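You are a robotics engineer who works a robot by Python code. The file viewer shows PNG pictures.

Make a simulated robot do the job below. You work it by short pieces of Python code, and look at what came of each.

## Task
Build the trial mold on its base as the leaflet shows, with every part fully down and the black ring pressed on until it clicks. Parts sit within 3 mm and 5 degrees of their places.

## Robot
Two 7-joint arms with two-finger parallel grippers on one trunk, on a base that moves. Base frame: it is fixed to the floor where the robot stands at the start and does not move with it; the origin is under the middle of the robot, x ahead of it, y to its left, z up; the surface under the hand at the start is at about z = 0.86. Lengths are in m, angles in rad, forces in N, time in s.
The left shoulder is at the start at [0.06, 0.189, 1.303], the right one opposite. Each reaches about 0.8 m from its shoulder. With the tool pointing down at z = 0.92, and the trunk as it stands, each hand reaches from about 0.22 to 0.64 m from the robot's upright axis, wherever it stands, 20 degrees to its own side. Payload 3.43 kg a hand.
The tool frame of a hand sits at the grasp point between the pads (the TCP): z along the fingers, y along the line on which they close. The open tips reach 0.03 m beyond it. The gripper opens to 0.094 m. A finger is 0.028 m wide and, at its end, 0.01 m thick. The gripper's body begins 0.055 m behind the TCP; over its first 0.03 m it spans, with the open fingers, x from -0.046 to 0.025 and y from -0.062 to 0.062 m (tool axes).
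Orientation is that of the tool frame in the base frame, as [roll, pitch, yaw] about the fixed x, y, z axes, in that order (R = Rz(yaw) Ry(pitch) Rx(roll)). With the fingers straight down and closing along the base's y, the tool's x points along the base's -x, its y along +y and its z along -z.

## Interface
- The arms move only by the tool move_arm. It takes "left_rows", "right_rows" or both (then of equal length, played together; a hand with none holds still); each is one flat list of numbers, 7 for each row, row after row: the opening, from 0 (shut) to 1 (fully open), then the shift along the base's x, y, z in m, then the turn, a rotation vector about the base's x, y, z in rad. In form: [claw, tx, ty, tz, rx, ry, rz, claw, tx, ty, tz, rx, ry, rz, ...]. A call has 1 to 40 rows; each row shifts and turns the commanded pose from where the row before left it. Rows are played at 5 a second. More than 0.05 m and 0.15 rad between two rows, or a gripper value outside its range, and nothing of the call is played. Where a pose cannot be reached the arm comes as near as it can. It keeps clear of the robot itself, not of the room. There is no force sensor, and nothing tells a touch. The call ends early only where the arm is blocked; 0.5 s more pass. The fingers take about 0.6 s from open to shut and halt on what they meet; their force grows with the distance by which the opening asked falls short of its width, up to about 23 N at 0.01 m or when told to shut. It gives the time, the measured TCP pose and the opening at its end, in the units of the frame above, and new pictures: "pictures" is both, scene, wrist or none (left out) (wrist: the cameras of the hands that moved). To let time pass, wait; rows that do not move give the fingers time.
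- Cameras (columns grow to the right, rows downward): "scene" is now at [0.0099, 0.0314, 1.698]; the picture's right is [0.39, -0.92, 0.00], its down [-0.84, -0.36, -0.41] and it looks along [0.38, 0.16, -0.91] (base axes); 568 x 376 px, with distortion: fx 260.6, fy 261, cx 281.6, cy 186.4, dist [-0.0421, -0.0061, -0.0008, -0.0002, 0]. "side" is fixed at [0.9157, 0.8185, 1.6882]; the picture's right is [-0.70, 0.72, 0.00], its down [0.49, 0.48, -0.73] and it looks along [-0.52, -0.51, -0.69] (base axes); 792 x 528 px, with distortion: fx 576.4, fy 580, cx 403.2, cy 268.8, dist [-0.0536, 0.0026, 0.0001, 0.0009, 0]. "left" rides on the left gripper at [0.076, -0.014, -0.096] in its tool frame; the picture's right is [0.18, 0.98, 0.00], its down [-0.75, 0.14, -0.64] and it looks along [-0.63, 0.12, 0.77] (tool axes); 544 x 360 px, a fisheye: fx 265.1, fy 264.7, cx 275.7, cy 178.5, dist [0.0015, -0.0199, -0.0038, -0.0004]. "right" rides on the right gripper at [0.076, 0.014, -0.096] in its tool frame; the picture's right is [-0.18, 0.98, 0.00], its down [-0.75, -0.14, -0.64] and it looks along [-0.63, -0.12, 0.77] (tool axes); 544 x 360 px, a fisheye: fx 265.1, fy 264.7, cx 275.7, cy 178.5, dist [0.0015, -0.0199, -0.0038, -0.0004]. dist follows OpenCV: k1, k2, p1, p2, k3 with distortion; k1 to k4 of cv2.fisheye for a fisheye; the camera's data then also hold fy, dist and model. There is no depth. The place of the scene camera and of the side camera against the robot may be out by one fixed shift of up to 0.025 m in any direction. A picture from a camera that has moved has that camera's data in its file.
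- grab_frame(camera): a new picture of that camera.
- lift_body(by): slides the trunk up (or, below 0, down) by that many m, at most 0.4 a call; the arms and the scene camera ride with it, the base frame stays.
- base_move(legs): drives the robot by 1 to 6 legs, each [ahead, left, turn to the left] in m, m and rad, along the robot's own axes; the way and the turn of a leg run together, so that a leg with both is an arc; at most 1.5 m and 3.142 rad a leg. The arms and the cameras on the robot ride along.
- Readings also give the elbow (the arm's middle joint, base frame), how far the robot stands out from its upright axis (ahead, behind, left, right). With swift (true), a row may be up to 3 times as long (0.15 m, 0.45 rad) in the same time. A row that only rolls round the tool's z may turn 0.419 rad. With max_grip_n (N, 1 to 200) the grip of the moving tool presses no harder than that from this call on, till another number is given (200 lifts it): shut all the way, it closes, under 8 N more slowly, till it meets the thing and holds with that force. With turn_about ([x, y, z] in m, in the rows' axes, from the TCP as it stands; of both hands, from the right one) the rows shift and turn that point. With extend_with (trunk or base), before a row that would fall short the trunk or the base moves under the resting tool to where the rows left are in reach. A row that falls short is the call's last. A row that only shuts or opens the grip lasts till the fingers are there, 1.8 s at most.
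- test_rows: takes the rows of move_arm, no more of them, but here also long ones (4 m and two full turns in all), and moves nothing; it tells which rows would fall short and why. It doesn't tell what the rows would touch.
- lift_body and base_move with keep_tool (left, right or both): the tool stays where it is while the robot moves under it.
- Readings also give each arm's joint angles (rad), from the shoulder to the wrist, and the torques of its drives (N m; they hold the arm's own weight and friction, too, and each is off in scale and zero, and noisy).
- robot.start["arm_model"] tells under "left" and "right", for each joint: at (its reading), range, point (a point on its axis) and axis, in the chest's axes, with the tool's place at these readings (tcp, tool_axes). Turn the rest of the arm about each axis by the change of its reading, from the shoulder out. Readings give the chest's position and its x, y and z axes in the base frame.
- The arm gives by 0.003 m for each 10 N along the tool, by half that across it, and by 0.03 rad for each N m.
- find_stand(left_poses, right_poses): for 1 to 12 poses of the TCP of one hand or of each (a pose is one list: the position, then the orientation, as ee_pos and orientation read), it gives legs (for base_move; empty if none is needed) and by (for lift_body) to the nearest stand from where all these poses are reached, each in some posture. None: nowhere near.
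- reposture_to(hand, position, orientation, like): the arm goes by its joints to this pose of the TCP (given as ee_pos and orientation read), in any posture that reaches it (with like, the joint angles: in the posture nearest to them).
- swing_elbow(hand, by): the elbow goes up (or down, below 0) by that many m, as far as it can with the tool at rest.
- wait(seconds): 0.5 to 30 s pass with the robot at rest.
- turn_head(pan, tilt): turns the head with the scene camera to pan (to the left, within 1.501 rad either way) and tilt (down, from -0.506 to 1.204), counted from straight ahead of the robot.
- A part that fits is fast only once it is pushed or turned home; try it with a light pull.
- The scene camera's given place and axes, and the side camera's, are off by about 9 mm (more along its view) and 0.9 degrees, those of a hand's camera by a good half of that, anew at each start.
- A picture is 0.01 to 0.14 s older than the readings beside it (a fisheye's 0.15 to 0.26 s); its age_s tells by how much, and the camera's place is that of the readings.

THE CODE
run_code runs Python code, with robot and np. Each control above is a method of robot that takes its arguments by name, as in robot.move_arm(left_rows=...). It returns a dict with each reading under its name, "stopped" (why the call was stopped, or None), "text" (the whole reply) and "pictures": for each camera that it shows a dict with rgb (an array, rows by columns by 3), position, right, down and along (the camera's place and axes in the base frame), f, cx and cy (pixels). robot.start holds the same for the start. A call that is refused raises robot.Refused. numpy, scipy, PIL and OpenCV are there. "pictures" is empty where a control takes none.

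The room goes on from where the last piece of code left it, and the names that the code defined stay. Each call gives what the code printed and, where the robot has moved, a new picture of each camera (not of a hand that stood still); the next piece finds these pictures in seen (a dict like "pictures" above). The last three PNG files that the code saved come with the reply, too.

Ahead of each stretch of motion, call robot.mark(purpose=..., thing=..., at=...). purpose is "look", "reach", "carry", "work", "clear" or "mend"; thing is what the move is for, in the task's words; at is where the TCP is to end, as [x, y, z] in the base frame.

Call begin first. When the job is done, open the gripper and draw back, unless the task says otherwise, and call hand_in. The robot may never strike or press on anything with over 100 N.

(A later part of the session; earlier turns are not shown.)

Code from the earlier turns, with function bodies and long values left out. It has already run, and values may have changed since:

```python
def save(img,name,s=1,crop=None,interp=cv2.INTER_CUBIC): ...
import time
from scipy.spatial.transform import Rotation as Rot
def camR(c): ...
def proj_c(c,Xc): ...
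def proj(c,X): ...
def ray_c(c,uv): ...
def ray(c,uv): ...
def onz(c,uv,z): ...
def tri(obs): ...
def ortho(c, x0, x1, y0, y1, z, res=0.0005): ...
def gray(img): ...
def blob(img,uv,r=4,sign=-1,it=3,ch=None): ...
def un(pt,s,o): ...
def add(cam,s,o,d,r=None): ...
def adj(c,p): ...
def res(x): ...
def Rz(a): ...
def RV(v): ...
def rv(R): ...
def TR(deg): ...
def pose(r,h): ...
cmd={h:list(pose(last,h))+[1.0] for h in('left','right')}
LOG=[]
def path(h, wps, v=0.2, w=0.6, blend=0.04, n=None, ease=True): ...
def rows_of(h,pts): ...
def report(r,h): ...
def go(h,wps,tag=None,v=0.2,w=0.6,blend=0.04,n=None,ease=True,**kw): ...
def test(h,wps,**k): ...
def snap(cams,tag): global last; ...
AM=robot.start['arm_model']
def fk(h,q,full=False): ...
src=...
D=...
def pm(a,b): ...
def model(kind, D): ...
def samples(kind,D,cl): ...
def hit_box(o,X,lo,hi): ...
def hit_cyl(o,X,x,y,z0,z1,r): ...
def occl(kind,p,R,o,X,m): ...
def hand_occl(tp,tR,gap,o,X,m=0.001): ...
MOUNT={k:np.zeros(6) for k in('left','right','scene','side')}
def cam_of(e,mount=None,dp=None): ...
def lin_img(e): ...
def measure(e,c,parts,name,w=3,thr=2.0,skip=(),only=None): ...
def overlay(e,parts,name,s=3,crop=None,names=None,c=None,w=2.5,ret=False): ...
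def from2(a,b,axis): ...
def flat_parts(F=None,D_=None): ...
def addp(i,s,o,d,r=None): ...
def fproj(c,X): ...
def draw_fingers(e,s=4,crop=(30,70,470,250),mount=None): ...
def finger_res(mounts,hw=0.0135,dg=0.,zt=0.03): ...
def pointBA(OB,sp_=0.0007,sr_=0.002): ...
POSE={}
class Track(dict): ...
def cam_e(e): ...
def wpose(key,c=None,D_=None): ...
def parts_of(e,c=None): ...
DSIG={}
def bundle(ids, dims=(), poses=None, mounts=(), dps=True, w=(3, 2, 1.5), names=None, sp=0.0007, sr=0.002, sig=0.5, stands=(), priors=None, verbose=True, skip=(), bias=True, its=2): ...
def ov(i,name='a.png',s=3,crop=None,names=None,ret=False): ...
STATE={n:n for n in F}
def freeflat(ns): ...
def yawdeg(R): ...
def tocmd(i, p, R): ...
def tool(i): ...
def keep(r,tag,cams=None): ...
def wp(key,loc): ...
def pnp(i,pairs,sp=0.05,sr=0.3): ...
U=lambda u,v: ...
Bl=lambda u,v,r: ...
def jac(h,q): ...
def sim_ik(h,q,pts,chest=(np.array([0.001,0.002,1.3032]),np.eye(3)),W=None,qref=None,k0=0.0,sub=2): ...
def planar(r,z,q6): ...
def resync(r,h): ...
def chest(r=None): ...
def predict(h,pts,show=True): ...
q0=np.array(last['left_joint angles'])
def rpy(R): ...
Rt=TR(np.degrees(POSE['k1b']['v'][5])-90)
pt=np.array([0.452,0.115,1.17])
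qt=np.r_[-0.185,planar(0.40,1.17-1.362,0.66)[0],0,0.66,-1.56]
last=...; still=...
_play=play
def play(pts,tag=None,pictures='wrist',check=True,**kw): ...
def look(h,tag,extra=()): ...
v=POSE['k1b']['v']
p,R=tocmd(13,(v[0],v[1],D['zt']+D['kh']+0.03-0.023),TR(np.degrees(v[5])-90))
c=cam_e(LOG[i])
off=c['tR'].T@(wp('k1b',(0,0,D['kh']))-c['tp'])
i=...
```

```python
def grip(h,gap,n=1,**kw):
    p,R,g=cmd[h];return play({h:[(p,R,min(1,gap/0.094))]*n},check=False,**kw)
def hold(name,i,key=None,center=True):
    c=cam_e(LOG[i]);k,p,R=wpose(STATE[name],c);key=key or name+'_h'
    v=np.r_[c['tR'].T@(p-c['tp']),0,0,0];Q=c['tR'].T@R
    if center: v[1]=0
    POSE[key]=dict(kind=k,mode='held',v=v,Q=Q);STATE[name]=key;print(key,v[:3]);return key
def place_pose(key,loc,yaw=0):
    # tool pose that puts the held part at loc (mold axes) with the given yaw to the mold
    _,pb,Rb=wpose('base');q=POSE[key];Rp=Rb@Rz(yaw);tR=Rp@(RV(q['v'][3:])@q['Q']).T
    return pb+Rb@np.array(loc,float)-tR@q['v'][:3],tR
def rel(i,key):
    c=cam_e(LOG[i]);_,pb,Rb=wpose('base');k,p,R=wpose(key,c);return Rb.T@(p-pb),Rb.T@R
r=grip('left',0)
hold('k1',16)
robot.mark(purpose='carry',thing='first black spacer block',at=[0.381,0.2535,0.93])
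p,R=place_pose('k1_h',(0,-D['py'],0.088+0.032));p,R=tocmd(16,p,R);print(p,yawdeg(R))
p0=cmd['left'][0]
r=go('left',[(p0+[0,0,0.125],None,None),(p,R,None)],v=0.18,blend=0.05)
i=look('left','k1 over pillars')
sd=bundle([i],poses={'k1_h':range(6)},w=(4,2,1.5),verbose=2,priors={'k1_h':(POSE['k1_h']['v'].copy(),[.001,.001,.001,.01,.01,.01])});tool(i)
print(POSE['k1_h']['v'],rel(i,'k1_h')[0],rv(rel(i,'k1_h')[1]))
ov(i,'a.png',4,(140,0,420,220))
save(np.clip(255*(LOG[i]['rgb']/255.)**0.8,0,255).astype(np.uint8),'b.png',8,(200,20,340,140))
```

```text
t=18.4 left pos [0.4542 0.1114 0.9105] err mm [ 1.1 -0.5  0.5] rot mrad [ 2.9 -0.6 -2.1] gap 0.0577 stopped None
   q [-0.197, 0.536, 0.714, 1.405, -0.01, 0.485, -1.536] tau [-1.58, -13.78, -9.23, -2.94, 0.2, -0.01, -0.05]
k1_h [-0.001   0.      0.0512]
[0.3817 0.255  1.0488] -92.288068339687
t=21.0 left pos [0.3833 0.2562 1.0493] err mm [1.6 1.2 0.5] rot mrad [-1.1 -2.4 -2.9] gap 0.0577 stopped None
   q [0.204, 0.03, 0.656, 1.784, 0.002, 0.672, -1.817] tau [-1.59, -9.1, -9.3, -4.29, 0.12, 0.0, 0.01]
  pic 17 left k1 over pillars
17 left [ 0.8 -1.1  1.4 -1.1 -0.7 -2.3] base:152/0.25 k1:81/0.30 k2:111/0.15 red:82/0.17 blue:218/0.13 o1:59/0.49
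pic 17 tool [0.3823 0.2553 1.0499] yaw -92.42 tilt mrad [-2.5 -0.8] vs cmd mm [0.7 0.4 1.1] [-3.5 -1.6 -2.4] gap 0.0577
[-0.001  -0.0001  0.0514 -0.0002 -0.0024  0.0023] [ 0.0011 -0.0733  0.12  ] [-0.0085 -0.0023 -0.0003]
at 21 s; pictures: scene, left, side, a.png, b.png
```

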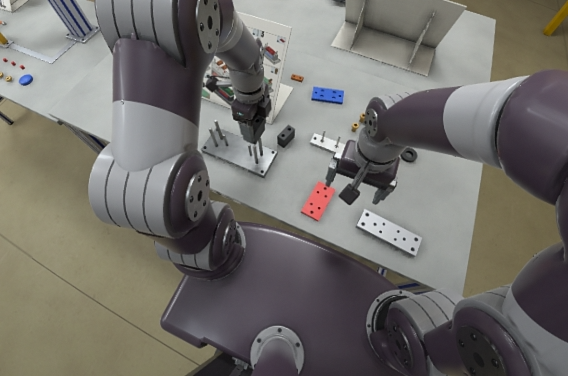

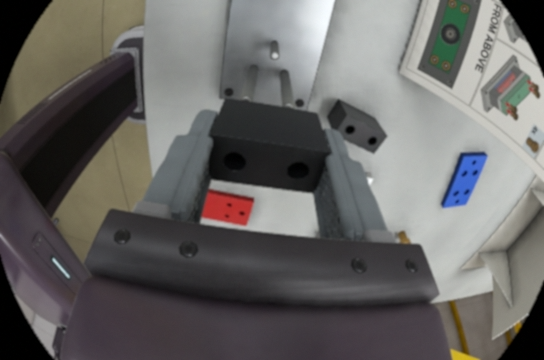

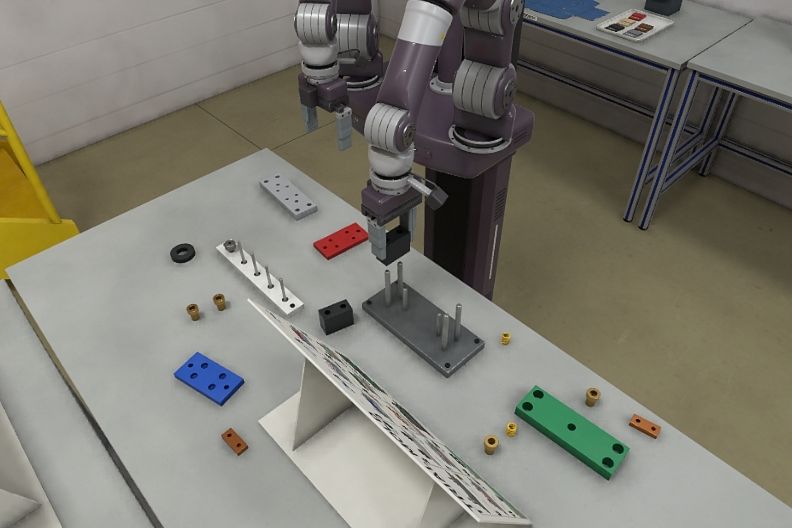

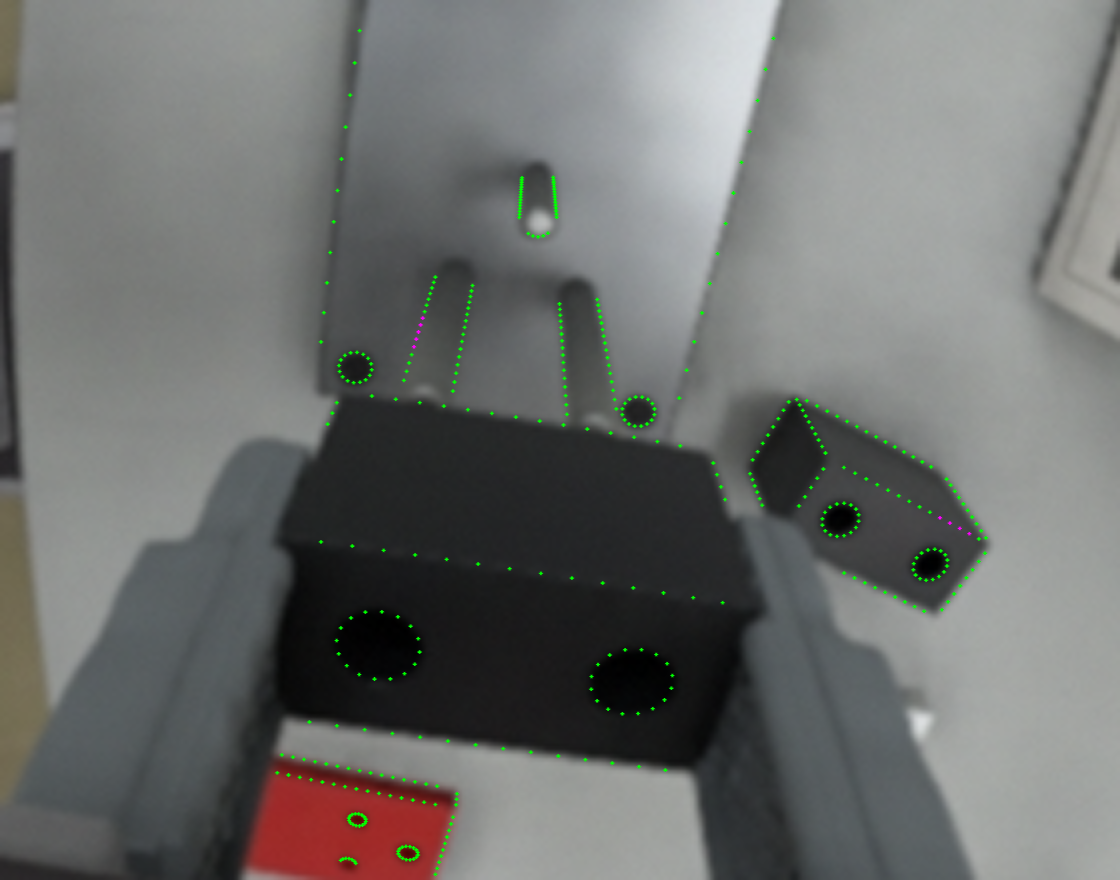

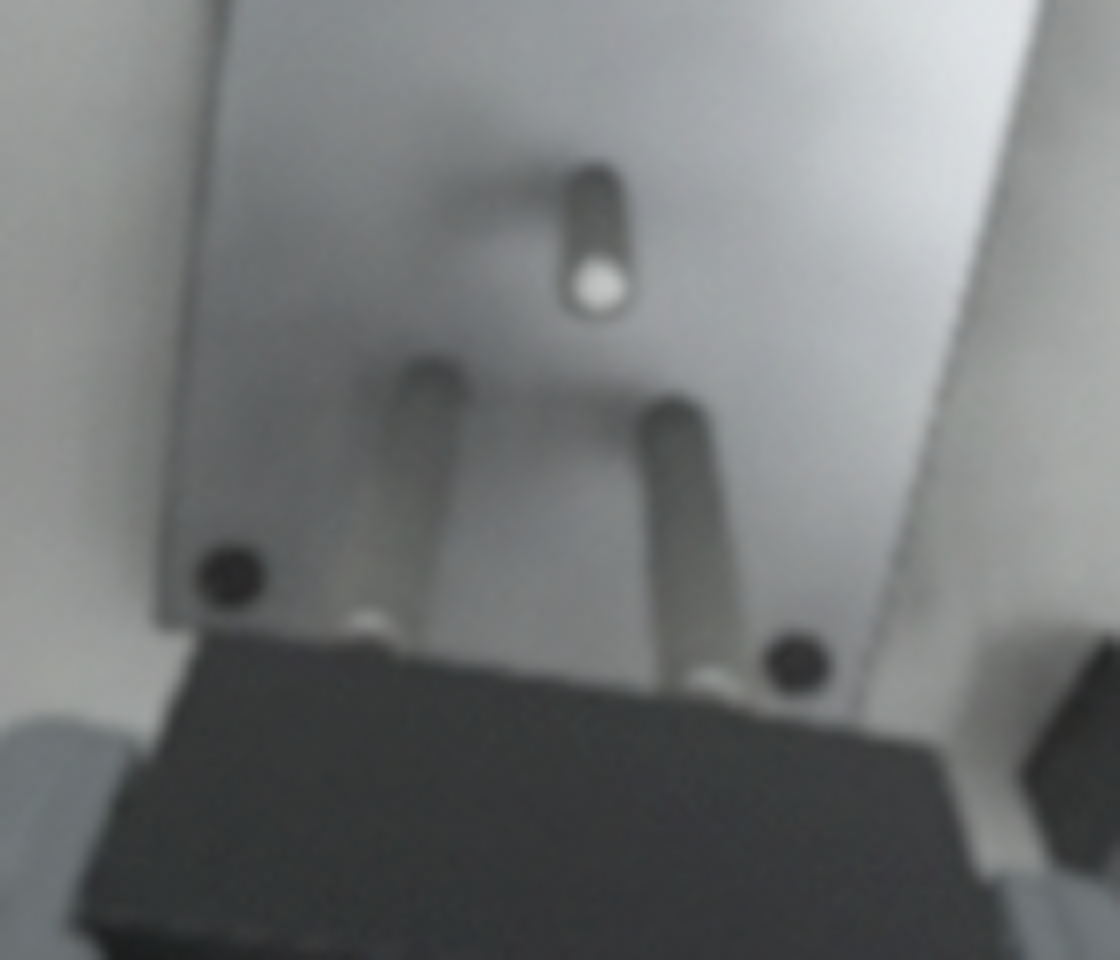

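```python
def allfree(ids):
    out={}
    for i in ids:
        for n,k in LOG[i]['state'].items():
            q=POSE[k];rnd=q['kind'] in('pin','bush','spring','ring','sprue')
            if q['mode']=='flat': out[k]=[0,1] if rnd else [0,1,5]
            elif q['mode']=='held': out[k]=[0,1,2,3,4] if rnd else list(range(6))
    return out
for i in(4,5): LOG[i]['ignore']=()
GOOD=[0,1,2,3,4,5,13,14,15,16,17]
DSIG['kx']=(0.029,0.0002);DSIG['zt']=(0.86,0.003)
t0=time.time()
sd=bundle(GOOD,dims=list(D),poses=allfree(GOOD),mounts=list(MOUNT),w=(2,1.5),verbose=1,sp=0.0005,sr=0.001,priors={'k1_h':(POSE['k1_h']['v'].copy(),[.001,.001,.001,.005,.005,.005])})
print(time.time()-t0);print(sd[('M','left')]*1e3)
tool(17);print(POSE['k1_h']['v'],rel(17,'k1_h')[0],rv(rel(17,'k1_h')[1]),POSE['base']['v'])
```

```text
0 scene [ 0.  -0.   0.   0.  -0.1 -0. ] 0.18
1 right [ 0.4  0.6 -0.2 -0.2 -0.   0.4] 0.16
2 left [-1.  -0.1  0.7 -1.5  0.5 -0.4] 0.31
3 side [ 0. -0.  0. -0. -0. -0.] 0.16
4 left [ 0.7 -0.6 -0.6 -0.7 -0.2 -0.7] 0.2
5 left [ 0.2  1.7 -0.9  0.1 -2.2  3.2] 0.18
13 left [ 0.6 -0.2  0.5  0.1 -0.2 -0.5] 0.14
14 right [-0.4 -0.8  0.6  0.4  0.1 -0.2] 0.17
15 left [-0.6  0.7 -1.1  0.2 -0.3 -1. ] 0.18
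16 left [-0.6 -0.5 -0.1  0.4  0.5 -0.5] 0.18
17 left [ 0.7 -0.6  1.1 -0.8 -0.2 -0.5] 0.18
zt=859.48(0.44) bx=48.99(0.13) by=113.30(0.15) bh=19.04(0.26) cx=39.00(0.02) cy=104.00(0.02) cr=4.67(0.07) px=15.99(0.02) py=74.00(0.02) pr=4.90(0.06) ph=84.38(0.52) gy=44.00(0.02) gr=3.93(0.08) gh=53.83(0.74) ex=13.00(0.02) ey=22.00(0.02) kx=28.78(0.05) ky=13.79(0.06) kh=44.61(0.23) kr=5.28(0.05) Rx=29.02(0.09) Ry=56.78(0.10) Rh=9.87(0.25) Rg=4.03(0.09) Re=3.37(0.06) Bx=29.15(0.13) By=56.88(0.15) Bh=11.71(0.26) Bg=4.25(0.12) Be=5.94(0.09) Cx=28.86(0.13) Cy=87.83(0.19) Ch=17.75(0.37) Cp=4.97(0.09) Cg=4.06(0.12) Ce=3.41(0.09) Gx=29.01(0.15) Gy=88.07(0.18) Gh=21.38(0.31) Gp=8.26(0.10) Gc=6.05(0.24) ox=23.13(0.17) oy=10.08(0.17) oh=9.19(0.34) orr=3.30(0.12) Tx=20.32(0.12) Ty=135.27(0.17) Th=14.12(0.30) Tc=4.76(0.08) Tcy=124.67(0.18) Tr=6.00(3.00) er=3.08(0.07) eh=66.15(2.14) hr=5.00(3.00) hh=3.00(3.00) ur=7.88(0.11) uR=10.84(0.09) uh=29.25(0.24) uf=8.99(0.56) ui=5.15(0.09) sr=4.67(0.14) si=4.48(0.13) sh=21.12(0.34) rR=25.62(0.26) ri=12.11(0.33) rh=10.95(0.50) nr=6.99(1.12) nR=12.11(0.22) nh=29.51(2.14) nf=10.57(1.64) pz=5.15(2.14) nz=4.51(2.14)
left [ 3.33  0.87 -1.97  2.19  6.16  4.64] [0.21]
right [ 3.2   4.08  0.97  3.06 10.99  3.8 ] [0.08]
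scene [ 9.18 -3.14 -8.54 14.7   1.93  2.13] [0.]
side [-9.47 -8.81 -1.19 -1.19 -2.65  7.59] [-0.]
26.565433979034424
[ 0.2041  0.2143  0.3819  0.8989  0.9564  1.0076 22.4267]
pic 17 tool [0.3823 0.2558 1.0496] yaw -92.32 tilt mrad [-2.1 -0.2] vs cmd mm [0.6 0.8 0.8] [-3.2 -1.  -0.6] gap 0.0577
[-0.001  -0.0001  0.0513 -0.0006 -0.0023  0.0032] [ 0.001  -0.0735  0.1197] [-0.0081 -0.0022 -0.0005] [ 0.3841  0.3282  0.      0.      0.     -0.0401]
at 21 s; pictures: none, as the robot has not moved
```

```python
def aim(i,key,loc,yaw=0):
    p,R=place_pose(key,loc,yaw);return tocmd(i,p,R)
def status(i,key,loc=(0,0,0),yaw=0):
    p,R=rel(i,key);print(f'pic {i} {key}: off mm',((p-np.array(loc))*1e3).round(2),'rot mrad',(rv(R@Rz(-yaw))*1e3).round(1),'in hand',(POSE[key]['v']*1e3).round(1))
    return p-np.array(loc),rv(R@Rz(-yaw))
def fit(i,key=None,slack=(.0005,.0005,.0005,.004,.004,.004),w=(3,2,1.5),verbose=2,names=None,extra=None,sp=0.0008,sr=0.0012):
    poses=dict(extra or {});pr={}
    if key:
        rnd=POSE[key]['kind'] in('pin','bush','spring','ring','sprue')
        poses[key]=[0,1,2,3,4] if rnd else range(6);pr[key]=(POSE[key]['v'].copy(),slack)
    sd=bundle([i],poses=poses,priors=pr,w=w,verbose=verbose,sp=sp,sr=sr,names=names);tool(i);return sd
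loc=(0,-D['py'],0.092)
p,R=aim(17,'k1_h',loc)
r=go('left',[(p,R,None)],v=0.06)
i=look('left','k1 at tips',['side']);fit(i[0],'k1_h');status(i[0],'k1_h',loc)
ov(i[0],'a.png',4,(140,0,420,220))
save(LOG[i[1]]['rgb'],'b.png',10,(365,225,435,310))
```

```text
t=23.0 left pos [0.381  0.2549 1.0208] err mm [ 0.3  0.8 -0.3] rot mrad [-3.1  0.7 -3.3] gap 0.0577 stopped None
   q [0.197, 0.075, 0.7, 1.778, -0.012, 0.586, -1.799] tau [-1.32, -10.27, -9.08, -3.52, 0.13, 0.01, 0.01]
  pic 18 left k1 at tips
  pic 19 side k1 at tips
18 left [ 0.  -1.7  0.4  0.3  1.3  0.4] base:92/0.33 k1:81/0.17 k2:98/0.11 red:35/0.24 blue:215/0.13 o1:63/0.67
pic 18 tool [0.3806 0.2548 1.0211] yaw -92.34 tilt mrad [4.9 4.2] vs cmd mm [-0.2  0.7  0. ] [-4.3  1.5 -1.3] gap 0.0577
pic 18 k1_h: off mm [-0.96 -0.09 -0.64] rot mrad [-1.2  2.6 -0.9] in hand [-0.9 -0.2 51.2 -0.6 -2.2  3.4]
at 23 s; pictures: scene, left, side, a.png, b.png
```

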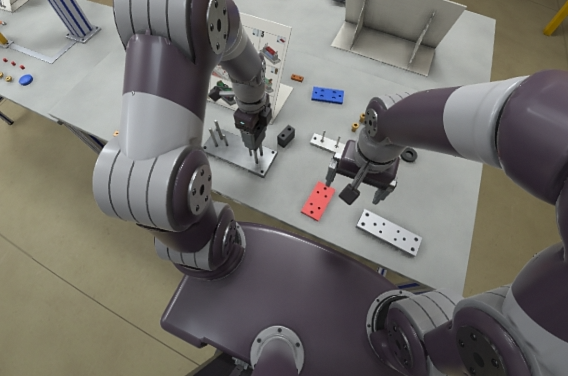

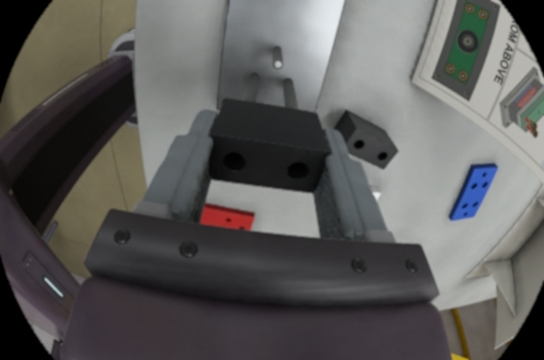

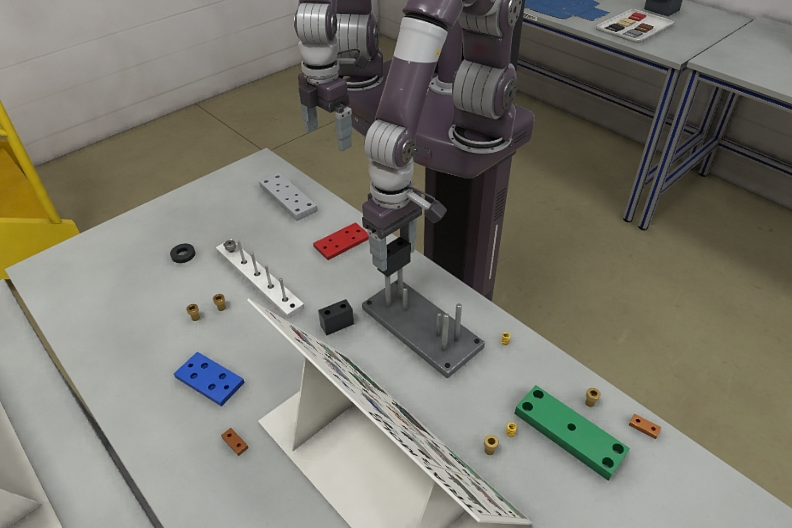

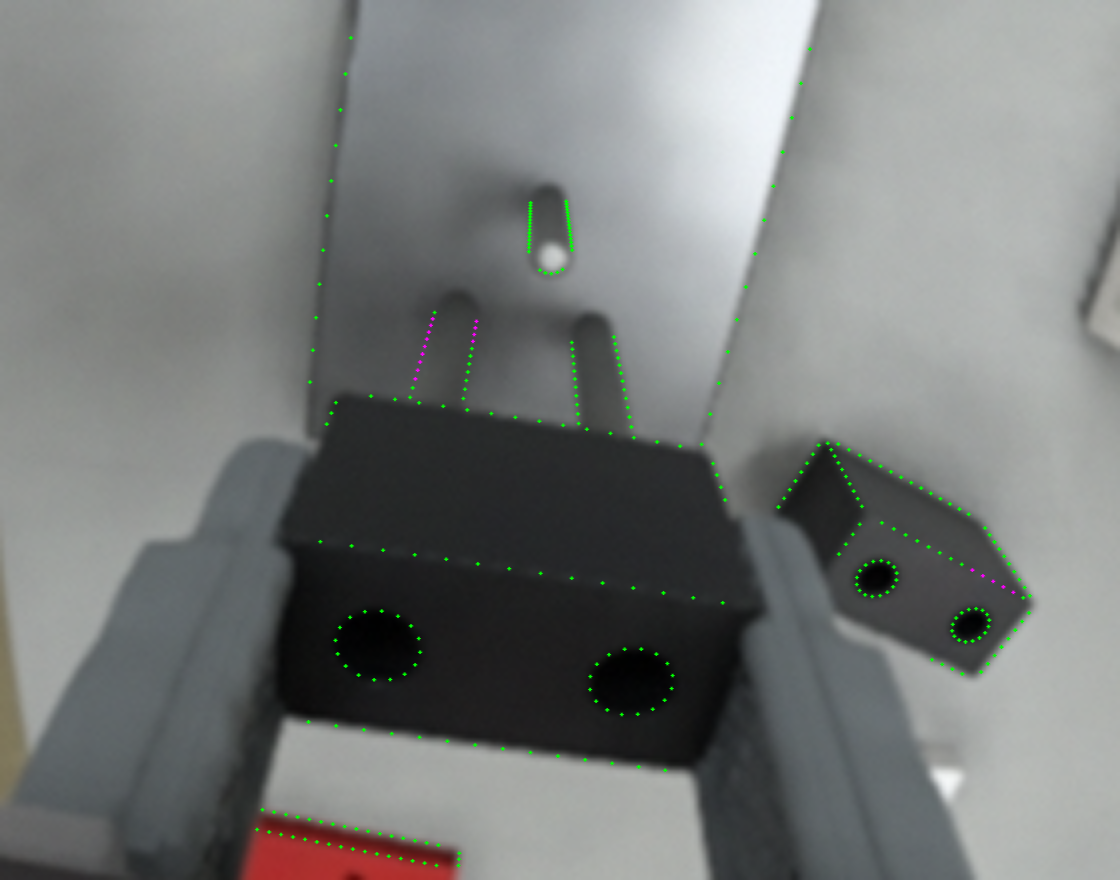

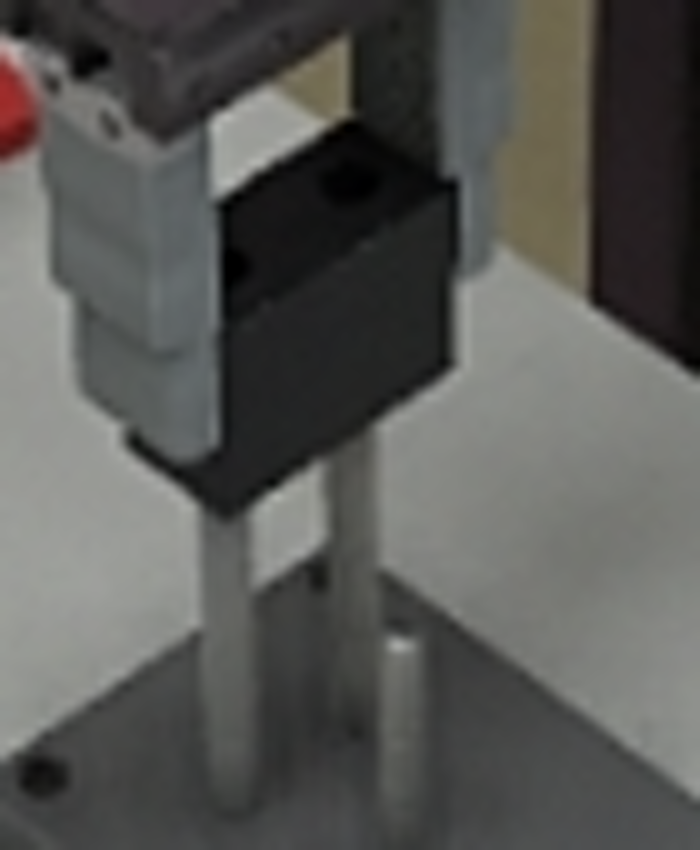

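```python
src=src.replace("if top==2: circ(x,y,z1-0.0006,r*0.8,a0+np.pi+np.linspace(-.7,.7,5),'tip')","if top==2: circ(x,y,z1-0.0006,r*0.8,a0+np.pi+np.linspace(-.7,.7,5),'tip');circ(x,y,z0,r,a0+np.linspace(-.8,.8,6),'bot')")
exec(src[src.index('def samples'):src.index('def hit_box')])
robot.mark(purpose='work',thing='first black spacer block onto the pillars',at=[0.381,0.2545,0.93])
loc=(-0.0002,-D['py'],0.079)
p,R=aim(18,'k1_h',loc)
r=go('left',[(p+[0,0,0.009],R,None),(p,R,None)],v=0.02,blend=0.001)
i=look('left','k1 threaded');fit(i,'k1_h');status(i,'k1_h',(0,-D['py'],0.079))
```

```text
t=25.1 left pos [0.3831 0.2542 1.0084] err mm [ 1.7  0.1 -0.3] rot mrad [-4.2  3.3 -4.3] gap 0.0577 stopped None
   q [0.195, 0.105, 0.717, 1.766, -0.014, 0.555, -1.796] tau [-0.78, -10.62, -9.25, -3.61, 0.21, 0.07, -0.07]
  pic 20 left k1 threaded
20 left [ 0.4 -1.   0.1 -0.   0.5 -0.6] base:105/0.24 k1:81/0.15 k2:89/0.16 red:15/0.34 blue:215/0.12 o1:50/0.92
pic 20 tool [0.3822 0.2544 1.0088] yaw -92.32 tilt mrad [5.4 4.3] vs cmd mm [0.8 0.3 0.1] [-4.9  4.2 -1.9] gap 0.0577
pic 20 k1_h: off mm [ 0.68 -0.35  0.11] rot mrad [-0.7  2.3 -0.9] in hand [-0.9 -0.2 51.2 -0.9 -2.2  3.7]
at 26 s; pictures: scene, left, side
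```

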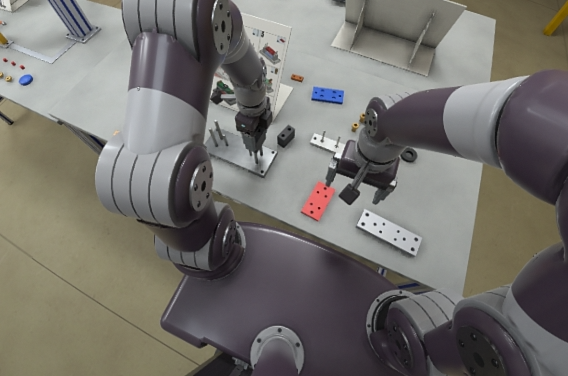

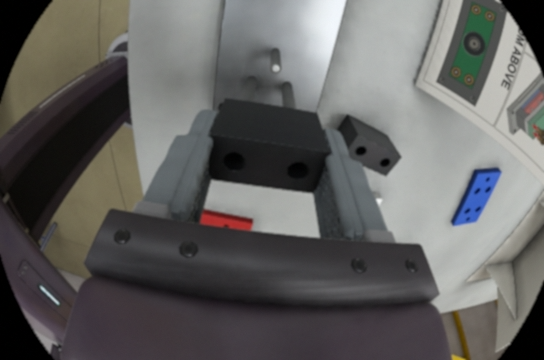

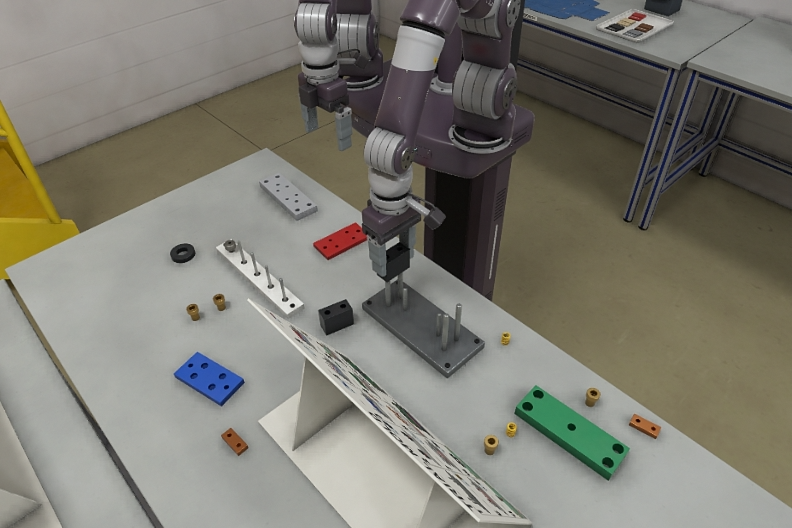

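```python
p,R=aim(20,'k1_h',(0.0003,-D['py']-0.0001,0.0))
r=go('left',[(p,R,None)],v=0.045)
i=look('left','k1 down');fit(i,'k1_h');status(i,'k1_h',(0,-D['py'],0.0))
ov(i,'a.png',4,(140,0,420,220))
```

```text
t=28.1 left pos [0.382  0.2543 0.9298] err mm [ 1.1 -0.   0.2] rot mrad [-2.9  1.3 -5.2] gap 0.0577 stopped None
   q [0.195, 0.281, 0.826, 1.693, -0.026, 0.337, -1.784] tau [-1.04, -11.02, -7.78, -1.14, 0.18, 0.58, -0.07]
  pic 21 left k1 down
21 left [ 0.3 -1.1  0.9 -0.1  0.2  0.9] base:90/0.32 k1:24/0.13 k2:64/0.14 blue:201/0.16
pic 21 tool [0.3806 0.2544 0.9288] yaw -92.37 tilt mrad [ 7.5 -2.1] vs cmd mm [-0.2  0.1 -0.8] [-3.4  0.2 -3.9] gap 0.0577
pic 21 k1_h: off mm [-0.53 -0.28 -0.89] rot mrad [ 1.7 -3.6 -1.9] in hand [-0.9 -0.2 51.2 -0.7 -2.2  3.6]
at 29 s; pictures: scene, left, side, a.png
```

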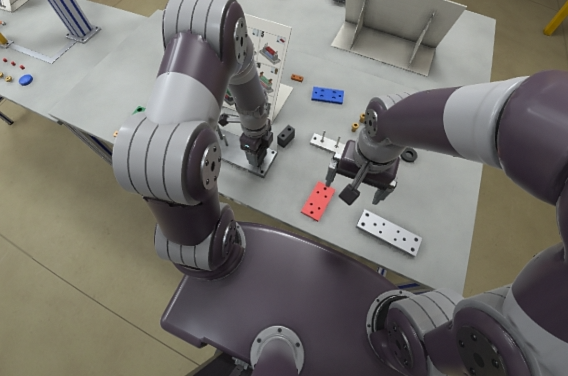

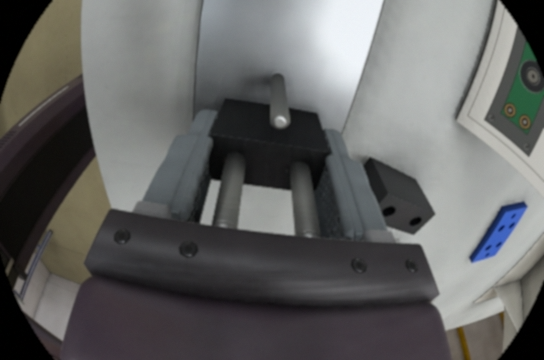

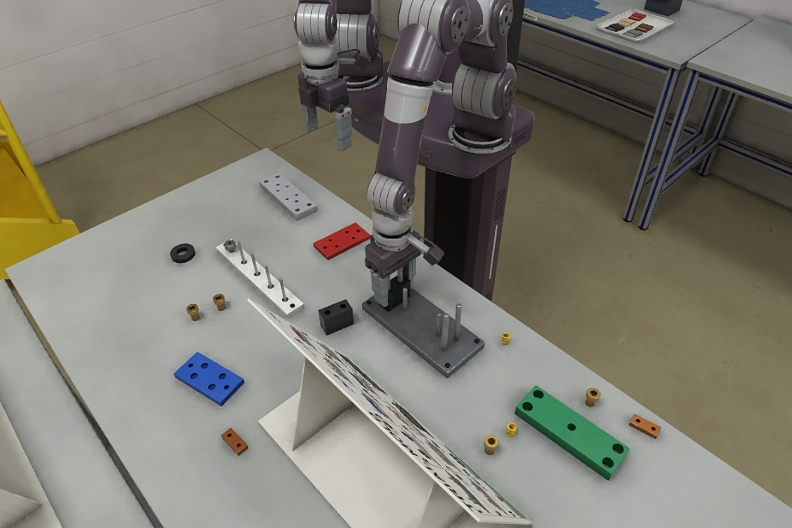

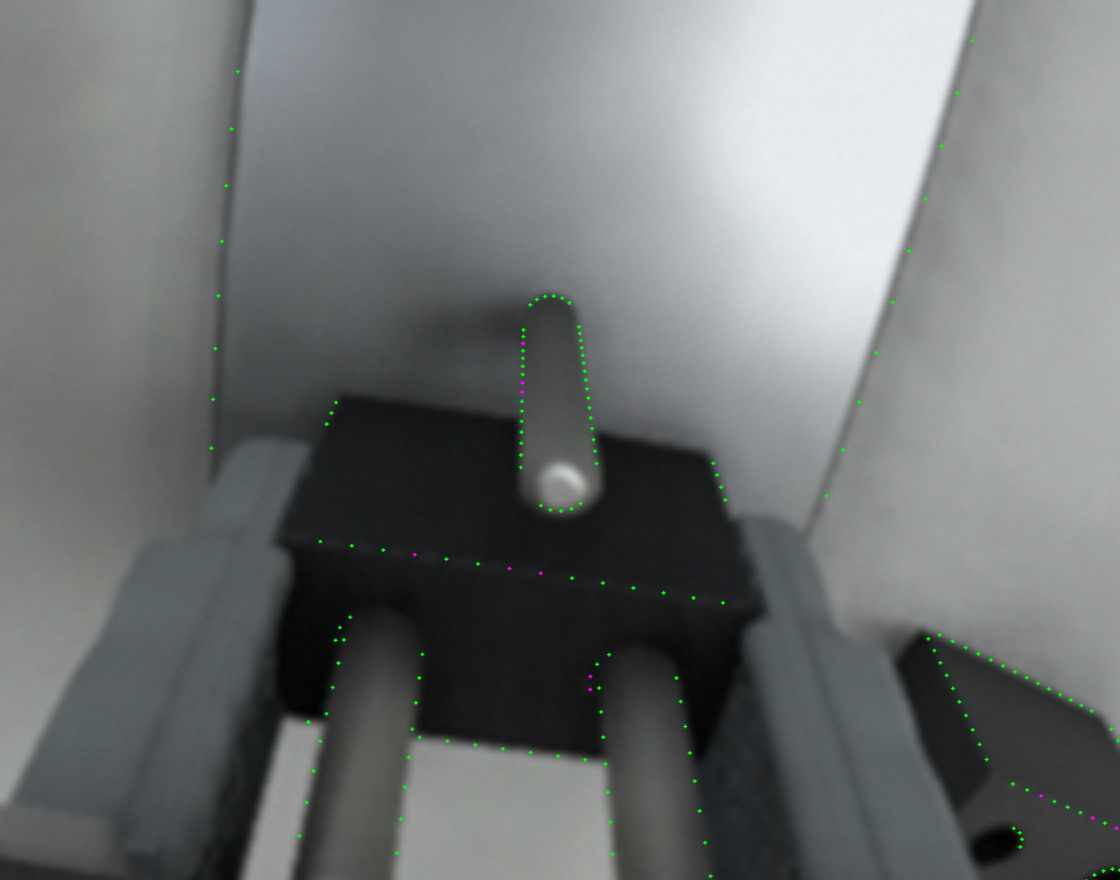

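```python
def seat(name,loc,yaw=0):
    key=name+'_m';POSE[key]=dict(kind=POSE[STATE[name]]['kind'],mode='mold',v=np.array([*loc,0,0,yaw],float));STATE[name]=key
OFF={'left':(np.array([0.,0.0003,0.0003]),np.eye(3))}
def rough(h,p,R): return np.array(p)-OFF[h][0],OFF[h][1].T@R
def setoff(i):
    e=LOG[i];c=cam_e(e);OFF[e['cam']]=(c['tp']-e['cmd'][0],c['tR']@e['cmd'][1].T)
setoff(20)
robot.mark(purpose='clear',thing='first black spacer block',at=[0.381,0.2545,1.01])
r=grip('left',0.076);seat('k1',(0,-D['py'],0))
v=POSE['k2']['v']
p,R=rough('left',(v[0],v[1],D['zt']+D['kh']+0.007),TR(np.degrees(v[5])-90))
robot.mark(purpose='reach',thing='second black spacer block',at=list(map(float,p)))
p0=cmd['left'][0]
r=go('left',[(p0+[0,0,0.1],None,None),(p+[0,0,0.1],R,None),(p,R,None)],v=0.15,blend=0.03)
i=look('left','at k2 open');fit(i,extra={'k2':[0,1,5]})
c=cam_e(LOG[i]);print('block top in tool',c['tR'].T@(wp('k2',(0,0,D['kh']))-c['tp']))
```

```text
t=29.1 left pos [0.3801 0.2544 0.9294] err mm [-0.8  0.1 -0.2] rot mrad [-2.9  1.3 -5.2] gap 0.0759 stopped None
   q [0.195, 0.281, 0.827, 1.693, -0.024, 0.337, -1.785] tau [-1.34, -10.34, -8.55, -2.62, 0.16, 0.05, 0.01]
t=32.1 left pos [0.4885 0.206  0.9112] err mm [-0.7 -0.9  0.2] rot mrad [0.3 4.3 3. ] gap 0.0759 stopped None
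   q [0.035, 0.628, 0.637, 1.323, -0.012, 0.552, -1.883] tau [-1.4, -14.97, -9.12, -3.06, 0.12, -0.08, -0.02]
  pic 22 left at k2 open
22 left [-0.4 -1.5  1.1  1.3  0.9 -0.7] base:85/0.27 k1:77/0.27 k2:107/0.25 blue:210/0.12 rack:29/0.42
pic 22 tool [0.4878 0.2055 0.9113] yaw -106.41 tilt mrad [ 4.8 -1.5] vs cmd mm [-1.4 -1.4  0.3] [-0.1  2.6  3.4] gap 0.0759
block top in tool [0.0024 0.0013 0.0072]
at 33 s; pictures: scene, left, side
```

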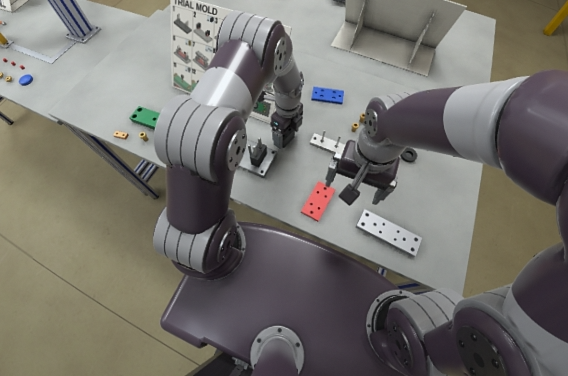

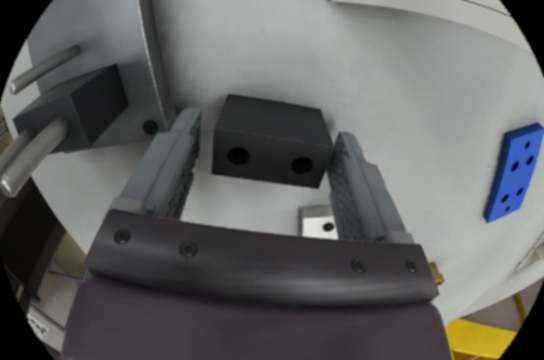

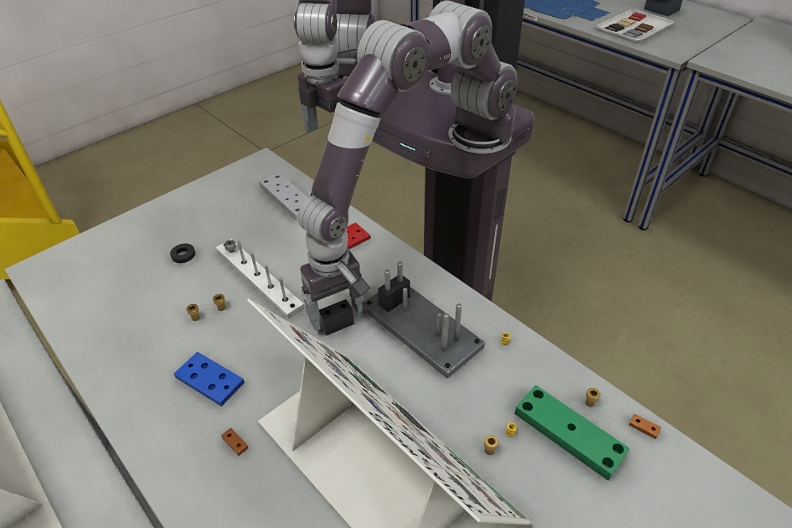

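```python
D['bh']=0.0185
r=grip('left',0)
hold('k2',22)
loc=(0,D['py'],0.096)
p,R=place_pose('k2_h',loc);p,R=rough('left',p,R)
robot.mark(purpose='carry',thing='second black spacer block',at=[float(p[0]),float(p[1]),0.93])
p0=cmd['left'][0]
r=go('left',[(np.r_[p0[:2],p[2]],None,None),(p+[0,0,0.025],R,None),(p,R,None)],v=0.18,blend=0.05)
i=look('left','k2 over pillars');fit(i,'k2_h',slack=(.001,.001,.001,.006,.006,.006));status(i,'k2_h',loc)
ov(i,'a.png',4,(140,0,420,220))
```

```text
t=33.6 left pos [0.4887 0.2061 0.9116] err mm [-0.5 -0.8  0.6] rot mrad [1.6 4.9 1. ] gap 0.0578 stopped None
   q [0.035, 0.63, 0.634, 1.321, -0.012, 0.555, -1.883] tau [-1.23, -14.37, -9.39, -3.07, 0.16, 0.08, -0.06]
k2_h [0.0022 0.     0.0518]
t=37.1 left pos [0.3867 0.3986 1.0241] err mm [ 0.6 -0.7 -1.6] rot mrad [0.1 5.7 3.4] gap 0.0578 stopped None
   q [0.565, 0.26, 0.6, 1.581, -0.016, 0.691, -2.157] tau [-1.06, -12.62, -9.66, -3.84, 0.18, -0.1, -0.07]
  pic 23 left k2 over pillars
23 left [ 0.5 -1.  -0.1 -0.  -0.2  0.5] base:196/0.43 k1:54/0.36 k2:94/0.22 blue:24/0.82 o1:20/1.22 s2:27/0.25
pic 23 tool [0.3855 0.399  1.0259] yaw -91.65 tilt mrad [8.8 0.8] vs cmd mm [-0.6 -0.4  0.1] [-1.2  5.2  4.4] gap 0.0578
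pic 23 k2_h: off mm [-1.7  -0.67 -0.2 ] rot mrad [1.8 0.1 6.1] in hand [ 2.1 -0.2 52.1 -1.1 -1.9  0.2]
at 38 s; pictures: scene, left, side, a.png
```

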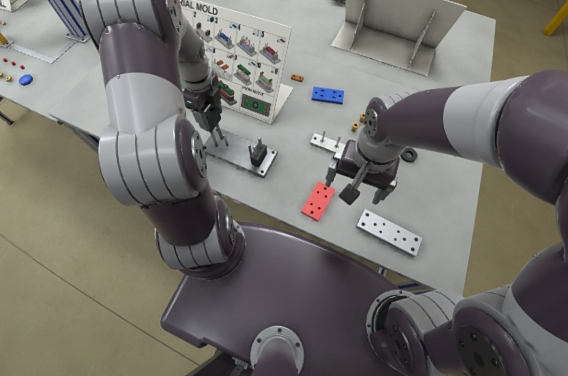

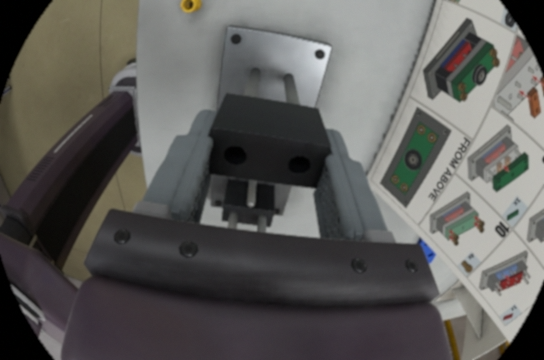

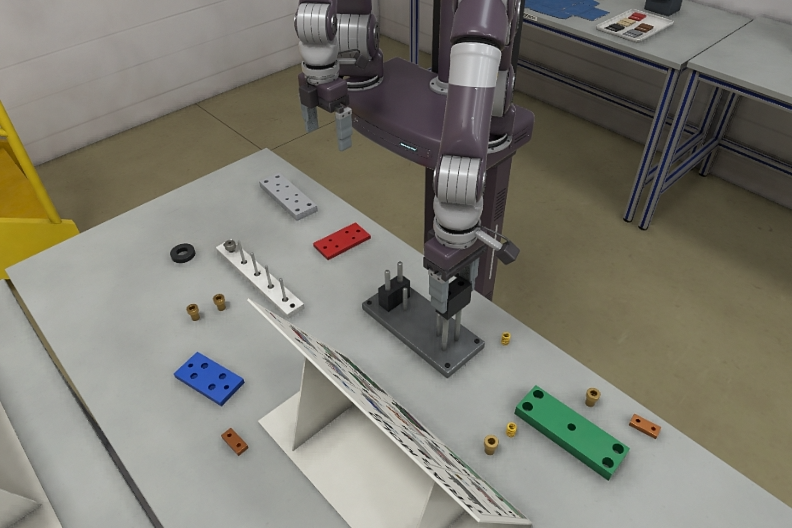

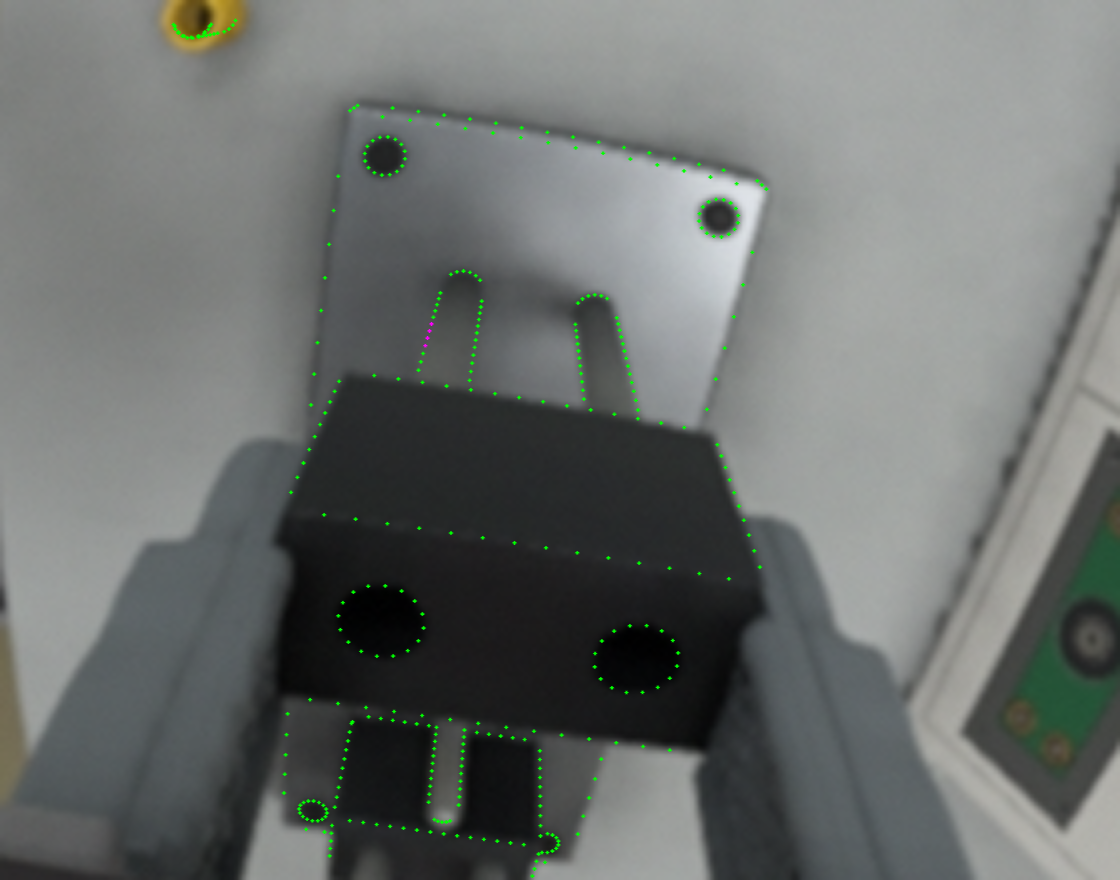

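```python
src=src.replace("circ(x,y,z0,r,a0+np.linspace(-.8,.8,6),'bot')","circ(x,y,z0,r,a0+np.linspace(-.8,.8,6),'foot')")
src=src.replace("    vis=ok.copy();","    ok&=~hit_box(LEAF[1].T@(c['position']-LEAF[0]),(X-LEAF[0])@LEAF[1],np.array([-.004,-.004,-.004]),np.array([.006,.43,.308]))\n    vis=ok.copy();")
src=src.replace("    return dict(ok=ok,vis=vis","    wt=wt*np.where(K=='foot',0.5,1)*(np.where(np.isin(K,('top','bot','vert')),0.4,1) if kind in('base','rack') else 1)\n    return dict(ok=ok,vis=vis")
exec(src[src.index('def samples'):src.index('def hit_box')]);exec(src[src.index('def measure'):src.index('def overlay')])
LEAF=(np.array([0.533,0.274,0.86]),Rz(-0.042)@RV([0,np.arctan2(0.149,0.262),0]))
GOOD=[0,1,2,3,4,5,13,14,15,16,17,18,20,21,22,23]
PR={k:(POSE[k]['v'].copy(),[.001,.001,.001,.005,.005,.005]) for k in('k1_h','k2_h')}
sd=bundle(GOOD,dims=list(D),poses=allfree(GOOD),mounts=list(MOUNT),w=(2,1.5),verbose=1,sp=0.0008,sr=0.0008,priors=PR)
print(POSE['base']['v'])
for i in(20,21): status(i,'k1_h',(0,-D['py'],0))
status(23,'k2_h',loc);tool(23)
```

```text
0 scene [ 0.  -0.   0.   0.  -0.1 -0. ] 0.2
1 right [ 0.4  0.8 -0.3 -0.2 -0.1  0.2] 0.17
2 left [-1.4  0.   0.7 -0.7  0.1 -0.3] 0.28
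3 side [ 0. -0.  0. -0. -0. -0.] 0.15
4 left [ 0.7 -0.4 -1.  -0.4  0.  -0.4] 0.19
5 left [ 0.2  2.3 -1.1 -0.4 -1.9  2.7] 0.23
13 left [ 0.6  0.3  0.3  0.2 -0.3 -0.3] 0.14
14 right [-0.4 -0.7  0.4  0.3  0.1 -0.1] 0.17
15 left [-0.6  1.3 -1.4  0.1 -0.6 -0.8] 0.16
16 left [-0.5  0.1 -0.5  0.2  0.1 -0.2] 0.18
17 left [ 0.6 -0.1  1.3 -0.3 -0.2 -0.6] 0.16
18 left [-0.2 -1.1  0.1 -0.1  0.6  0.3] 0.13
20 left [ 0.3 -0.4 -0.1 -0.1 -0.1 -0.5] 0.16
21 left [ 0.1 -0.3  0.7 -0.1 -0.1  0.5] 0.17
22 left [-0.2 -0.9  0.9  0.5  1.1 -0.8] 0.2
23 left [ 0.4 -0.6 -0.1 -0.  -0.1  0. ] 0.28
zt=859.13(0.42) bx=48.98(0.24) by=113.34(0.30) bh=18.72(0.21) cx=39.00(0.02) cy=104.00(0.02) cr=4.74(0.06) px=16.00(0.02) py=74.00(0.02) pr=4.98(0.04) ph=83.90(0.48) gy=44.00(0.02) gr=4.05(0.05) gh=53.68(0.54) ex=13.00(0.02) ey=22.00(0.02) kx=28.83(0.04) ky=13.80(0.04) kh=44.43(0.17) kr=5.35(0.03) Rx=29.04(0.09) Ry=56.83(0.10) Rh=9.63(0.21) Rg=4.05(0.09) Re=3.40(0.06) Bx=29.15(0.10) By=56.93(0.11) Bh=11.72(0.20) Bg=4.39(0.10) Be=6.00(0.07) Cx=28.84(0.13) Cy=87.83(0.19) Ch=17.56(0.34) Cp=5.00(0.09) Cg=4.09(0.12) Ce=3.44(0.09) Gx=29.05(0.15) Gy=88.13(0.18) Gh=21.19(0.28) Gp=8.29(0.10) Gc=6.07(0.23) ox=23.12(0.19) oy=10.06(0.18) oh=9.02(0.35) orr=3.33(0.12) Tx=20.54(0.29) Ty=135.56(0.28) Th=15.03(0.33) Tc=4.82(0.07) Tcy=124.93(0.22) Tr=6.00(3.00) er=3.11(0.07) eh=66.11(2.14) hr=5.00(3.00) hh=3.00(3.00) ur=7.93(0.11) uR=10.88(0.08) uh=29.07(0.20) uf=9.00(0.56) ui=5.20(0.09) sr=4.69(0.13) si=4.57(0.11) sh=20.88(0.30) rR=25.67(0.26) ri=12.18(0.33) rh=10.68(0.49) nr=7.06(1.15) nR=12.13(0.22) nh=29.37(2.14) nf=10.92(1.69) pz=5.11(2.14) nz=4.37(2.14)
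left [ 3.29  1.09 -1.84  3.33  6.59  3.89] [0.23]
right [ 3.23  4.08  1.37  3.72 11.36  2.9 ] [0.1]
scene [ 9.37 -2.12 -8.26 15.64  1.39  1.13] [0.02]
side [-8.66 -8.1  -1.38 -1.01 -3.11  6.94] [0.]
[ 0.3839  0.3286  0.      0.      0.     -0.0393]
pic 20 k1_h: off mm [ 0.63 -0.29 79.71] rot mrad [ 0.7  3.1 -2.5] in hand [-0.9 -0.2 51.   0.4 -0.8  4.5]
pic 21 k1_h: off mm [-0.59 -0.04 -0.24] rot mrad [ 3.1 -2.9 -3.9] in hand [-0.9 -0.2 51.   0.4 -0.8  4.5]
pic 23 k2_h: off mm [-1.65 -0.88 -0.06] rot mrad [1.7 0.2 5.3] in hand [ 1.9 -0.2 52.  -1.  -2.  -0.3]
pic 23 tool [0.3853 0.3993 1.0258] yaw -91.68 tilt mrad [8.8 0.9] vs cmd mm [-0.8  0.   0.1] [-1.2  5.3  4. ] gap 0.0578
at 38 s; pictures: none, as the robot has not moved
```

```python
def thread(h,i,key,xy,z_tip,z_in,yaw=0,tag='',v=0.02,gain=1.0):
    # correct over the tips, then slide z_in deep; returns picture id and offsets
    p,R=aim(i,key,(xy[0],xy[1],z_in),yaw)
    r=go(h,[(p+[0,0,z_tip-z_in],R,None),(p,R,None)],v=v,blend=0.001)
    j=look(h,tag);v0=POSE[key]['v'].copy();fit(j,key);o,a=status(j,key,(xy[0],xy[1],z_in),yaw)
    slip=POSE[key]['v']-v0;print('slip',(slip*1e3).round(1))
    return j,(abs(o[2])<0.0015 and np.abs(slip[:3]).max()<0.001 and np.abs(slip[3:]).max()<0.012)
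robot.mark(purpose='work',thing='second black spacer block onto the pillars',at=[0.387,0.400,0.93])
i,ok=thread('left',23,'k2_h',(0,D['py']),0.09,0.078,tag='k2 threaded')
if ok:
    p,R=aim(i,'k2_h',(0,D['py'],0.0))
    r=go('left',[(p,R,None)],v=0.05)
    i=look('left','k2 down');fit(i,'k2_h');status(i,'k2_h',(0,D['py'],0.0))
```

```text
t=39.4 left pos [0.3857 0.4007 1.0073] err mm [-2.   0.5 -0.5] rot mrad [-0.2  6.9  1.7] gap 0.0578 stopped None
   q [0.571, 0.3, 0.616, 1.564, -0.01, 0.656, -2.173] tau [-0.83, -12.33, -9.9, -4.49, -0.17, -0.36, -0.02]
  pic 24 left k2 threaded
24 left [ 0.7  0.1  0.6 -0.2 -0.2  0.3] base:173/0.28 k1:30/0.52 k2:94/0.19 s2:39/0.28
pic 24 tool [0.3867 0.4012 1.0078] yaw -92.19 tilt mrad [5.8 4. ] vs cmd mm [-1.   0.9 -0. ] [-2.5  8.6  0.2] gap 0.0578
pic 24 k2_h: off mm [-0.49  0.82 -0.06] rot mrad [-1.3  2.8 -3.2] in hand [ 1.9 -0.2 52.  -1.5 -1.9 -0.8]
slip [-0.  -0.  -0.1 -0.5  0.1 -0.5]
t=42.2 left pos [0.3863 0.3994 0.9314] err mm [-1.8  0.1  1.6] rot mrad [ 1.3  0.5 -1.6] gap 0.0578 stopped None
   q [0.567, 0.452, 0.698, 1.51, -0.014, 0.468, -2.164] tau [-1.9, -12.06, -8.1, -2.34, 0.18, 0.3, -0.02]
  pic 25 left k2 down
25 left [-0.1  1.1 -0.4  0.1  0.  -0. ] base:108/0.33 k2:56/0.16 s2:50/0.67
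pic 25 tool [0.3863 0.3997 0.9308] yaw -92.08 tilt mrad [ 9.3 -6. ] vs cmd mm [-1.8  0.4  0.9] [-0.2  1.5 -1.1] gap 0.0578
pic 25 k2_h: off mm [-0.3  -0.43  0.93] rot mrad [ 3.1 -7.3 -1.3] in hand [ 1.9 -0.1 52.  -1.7 -1.3 -0.8]
at 43 s; pictures: scene, left, side
```

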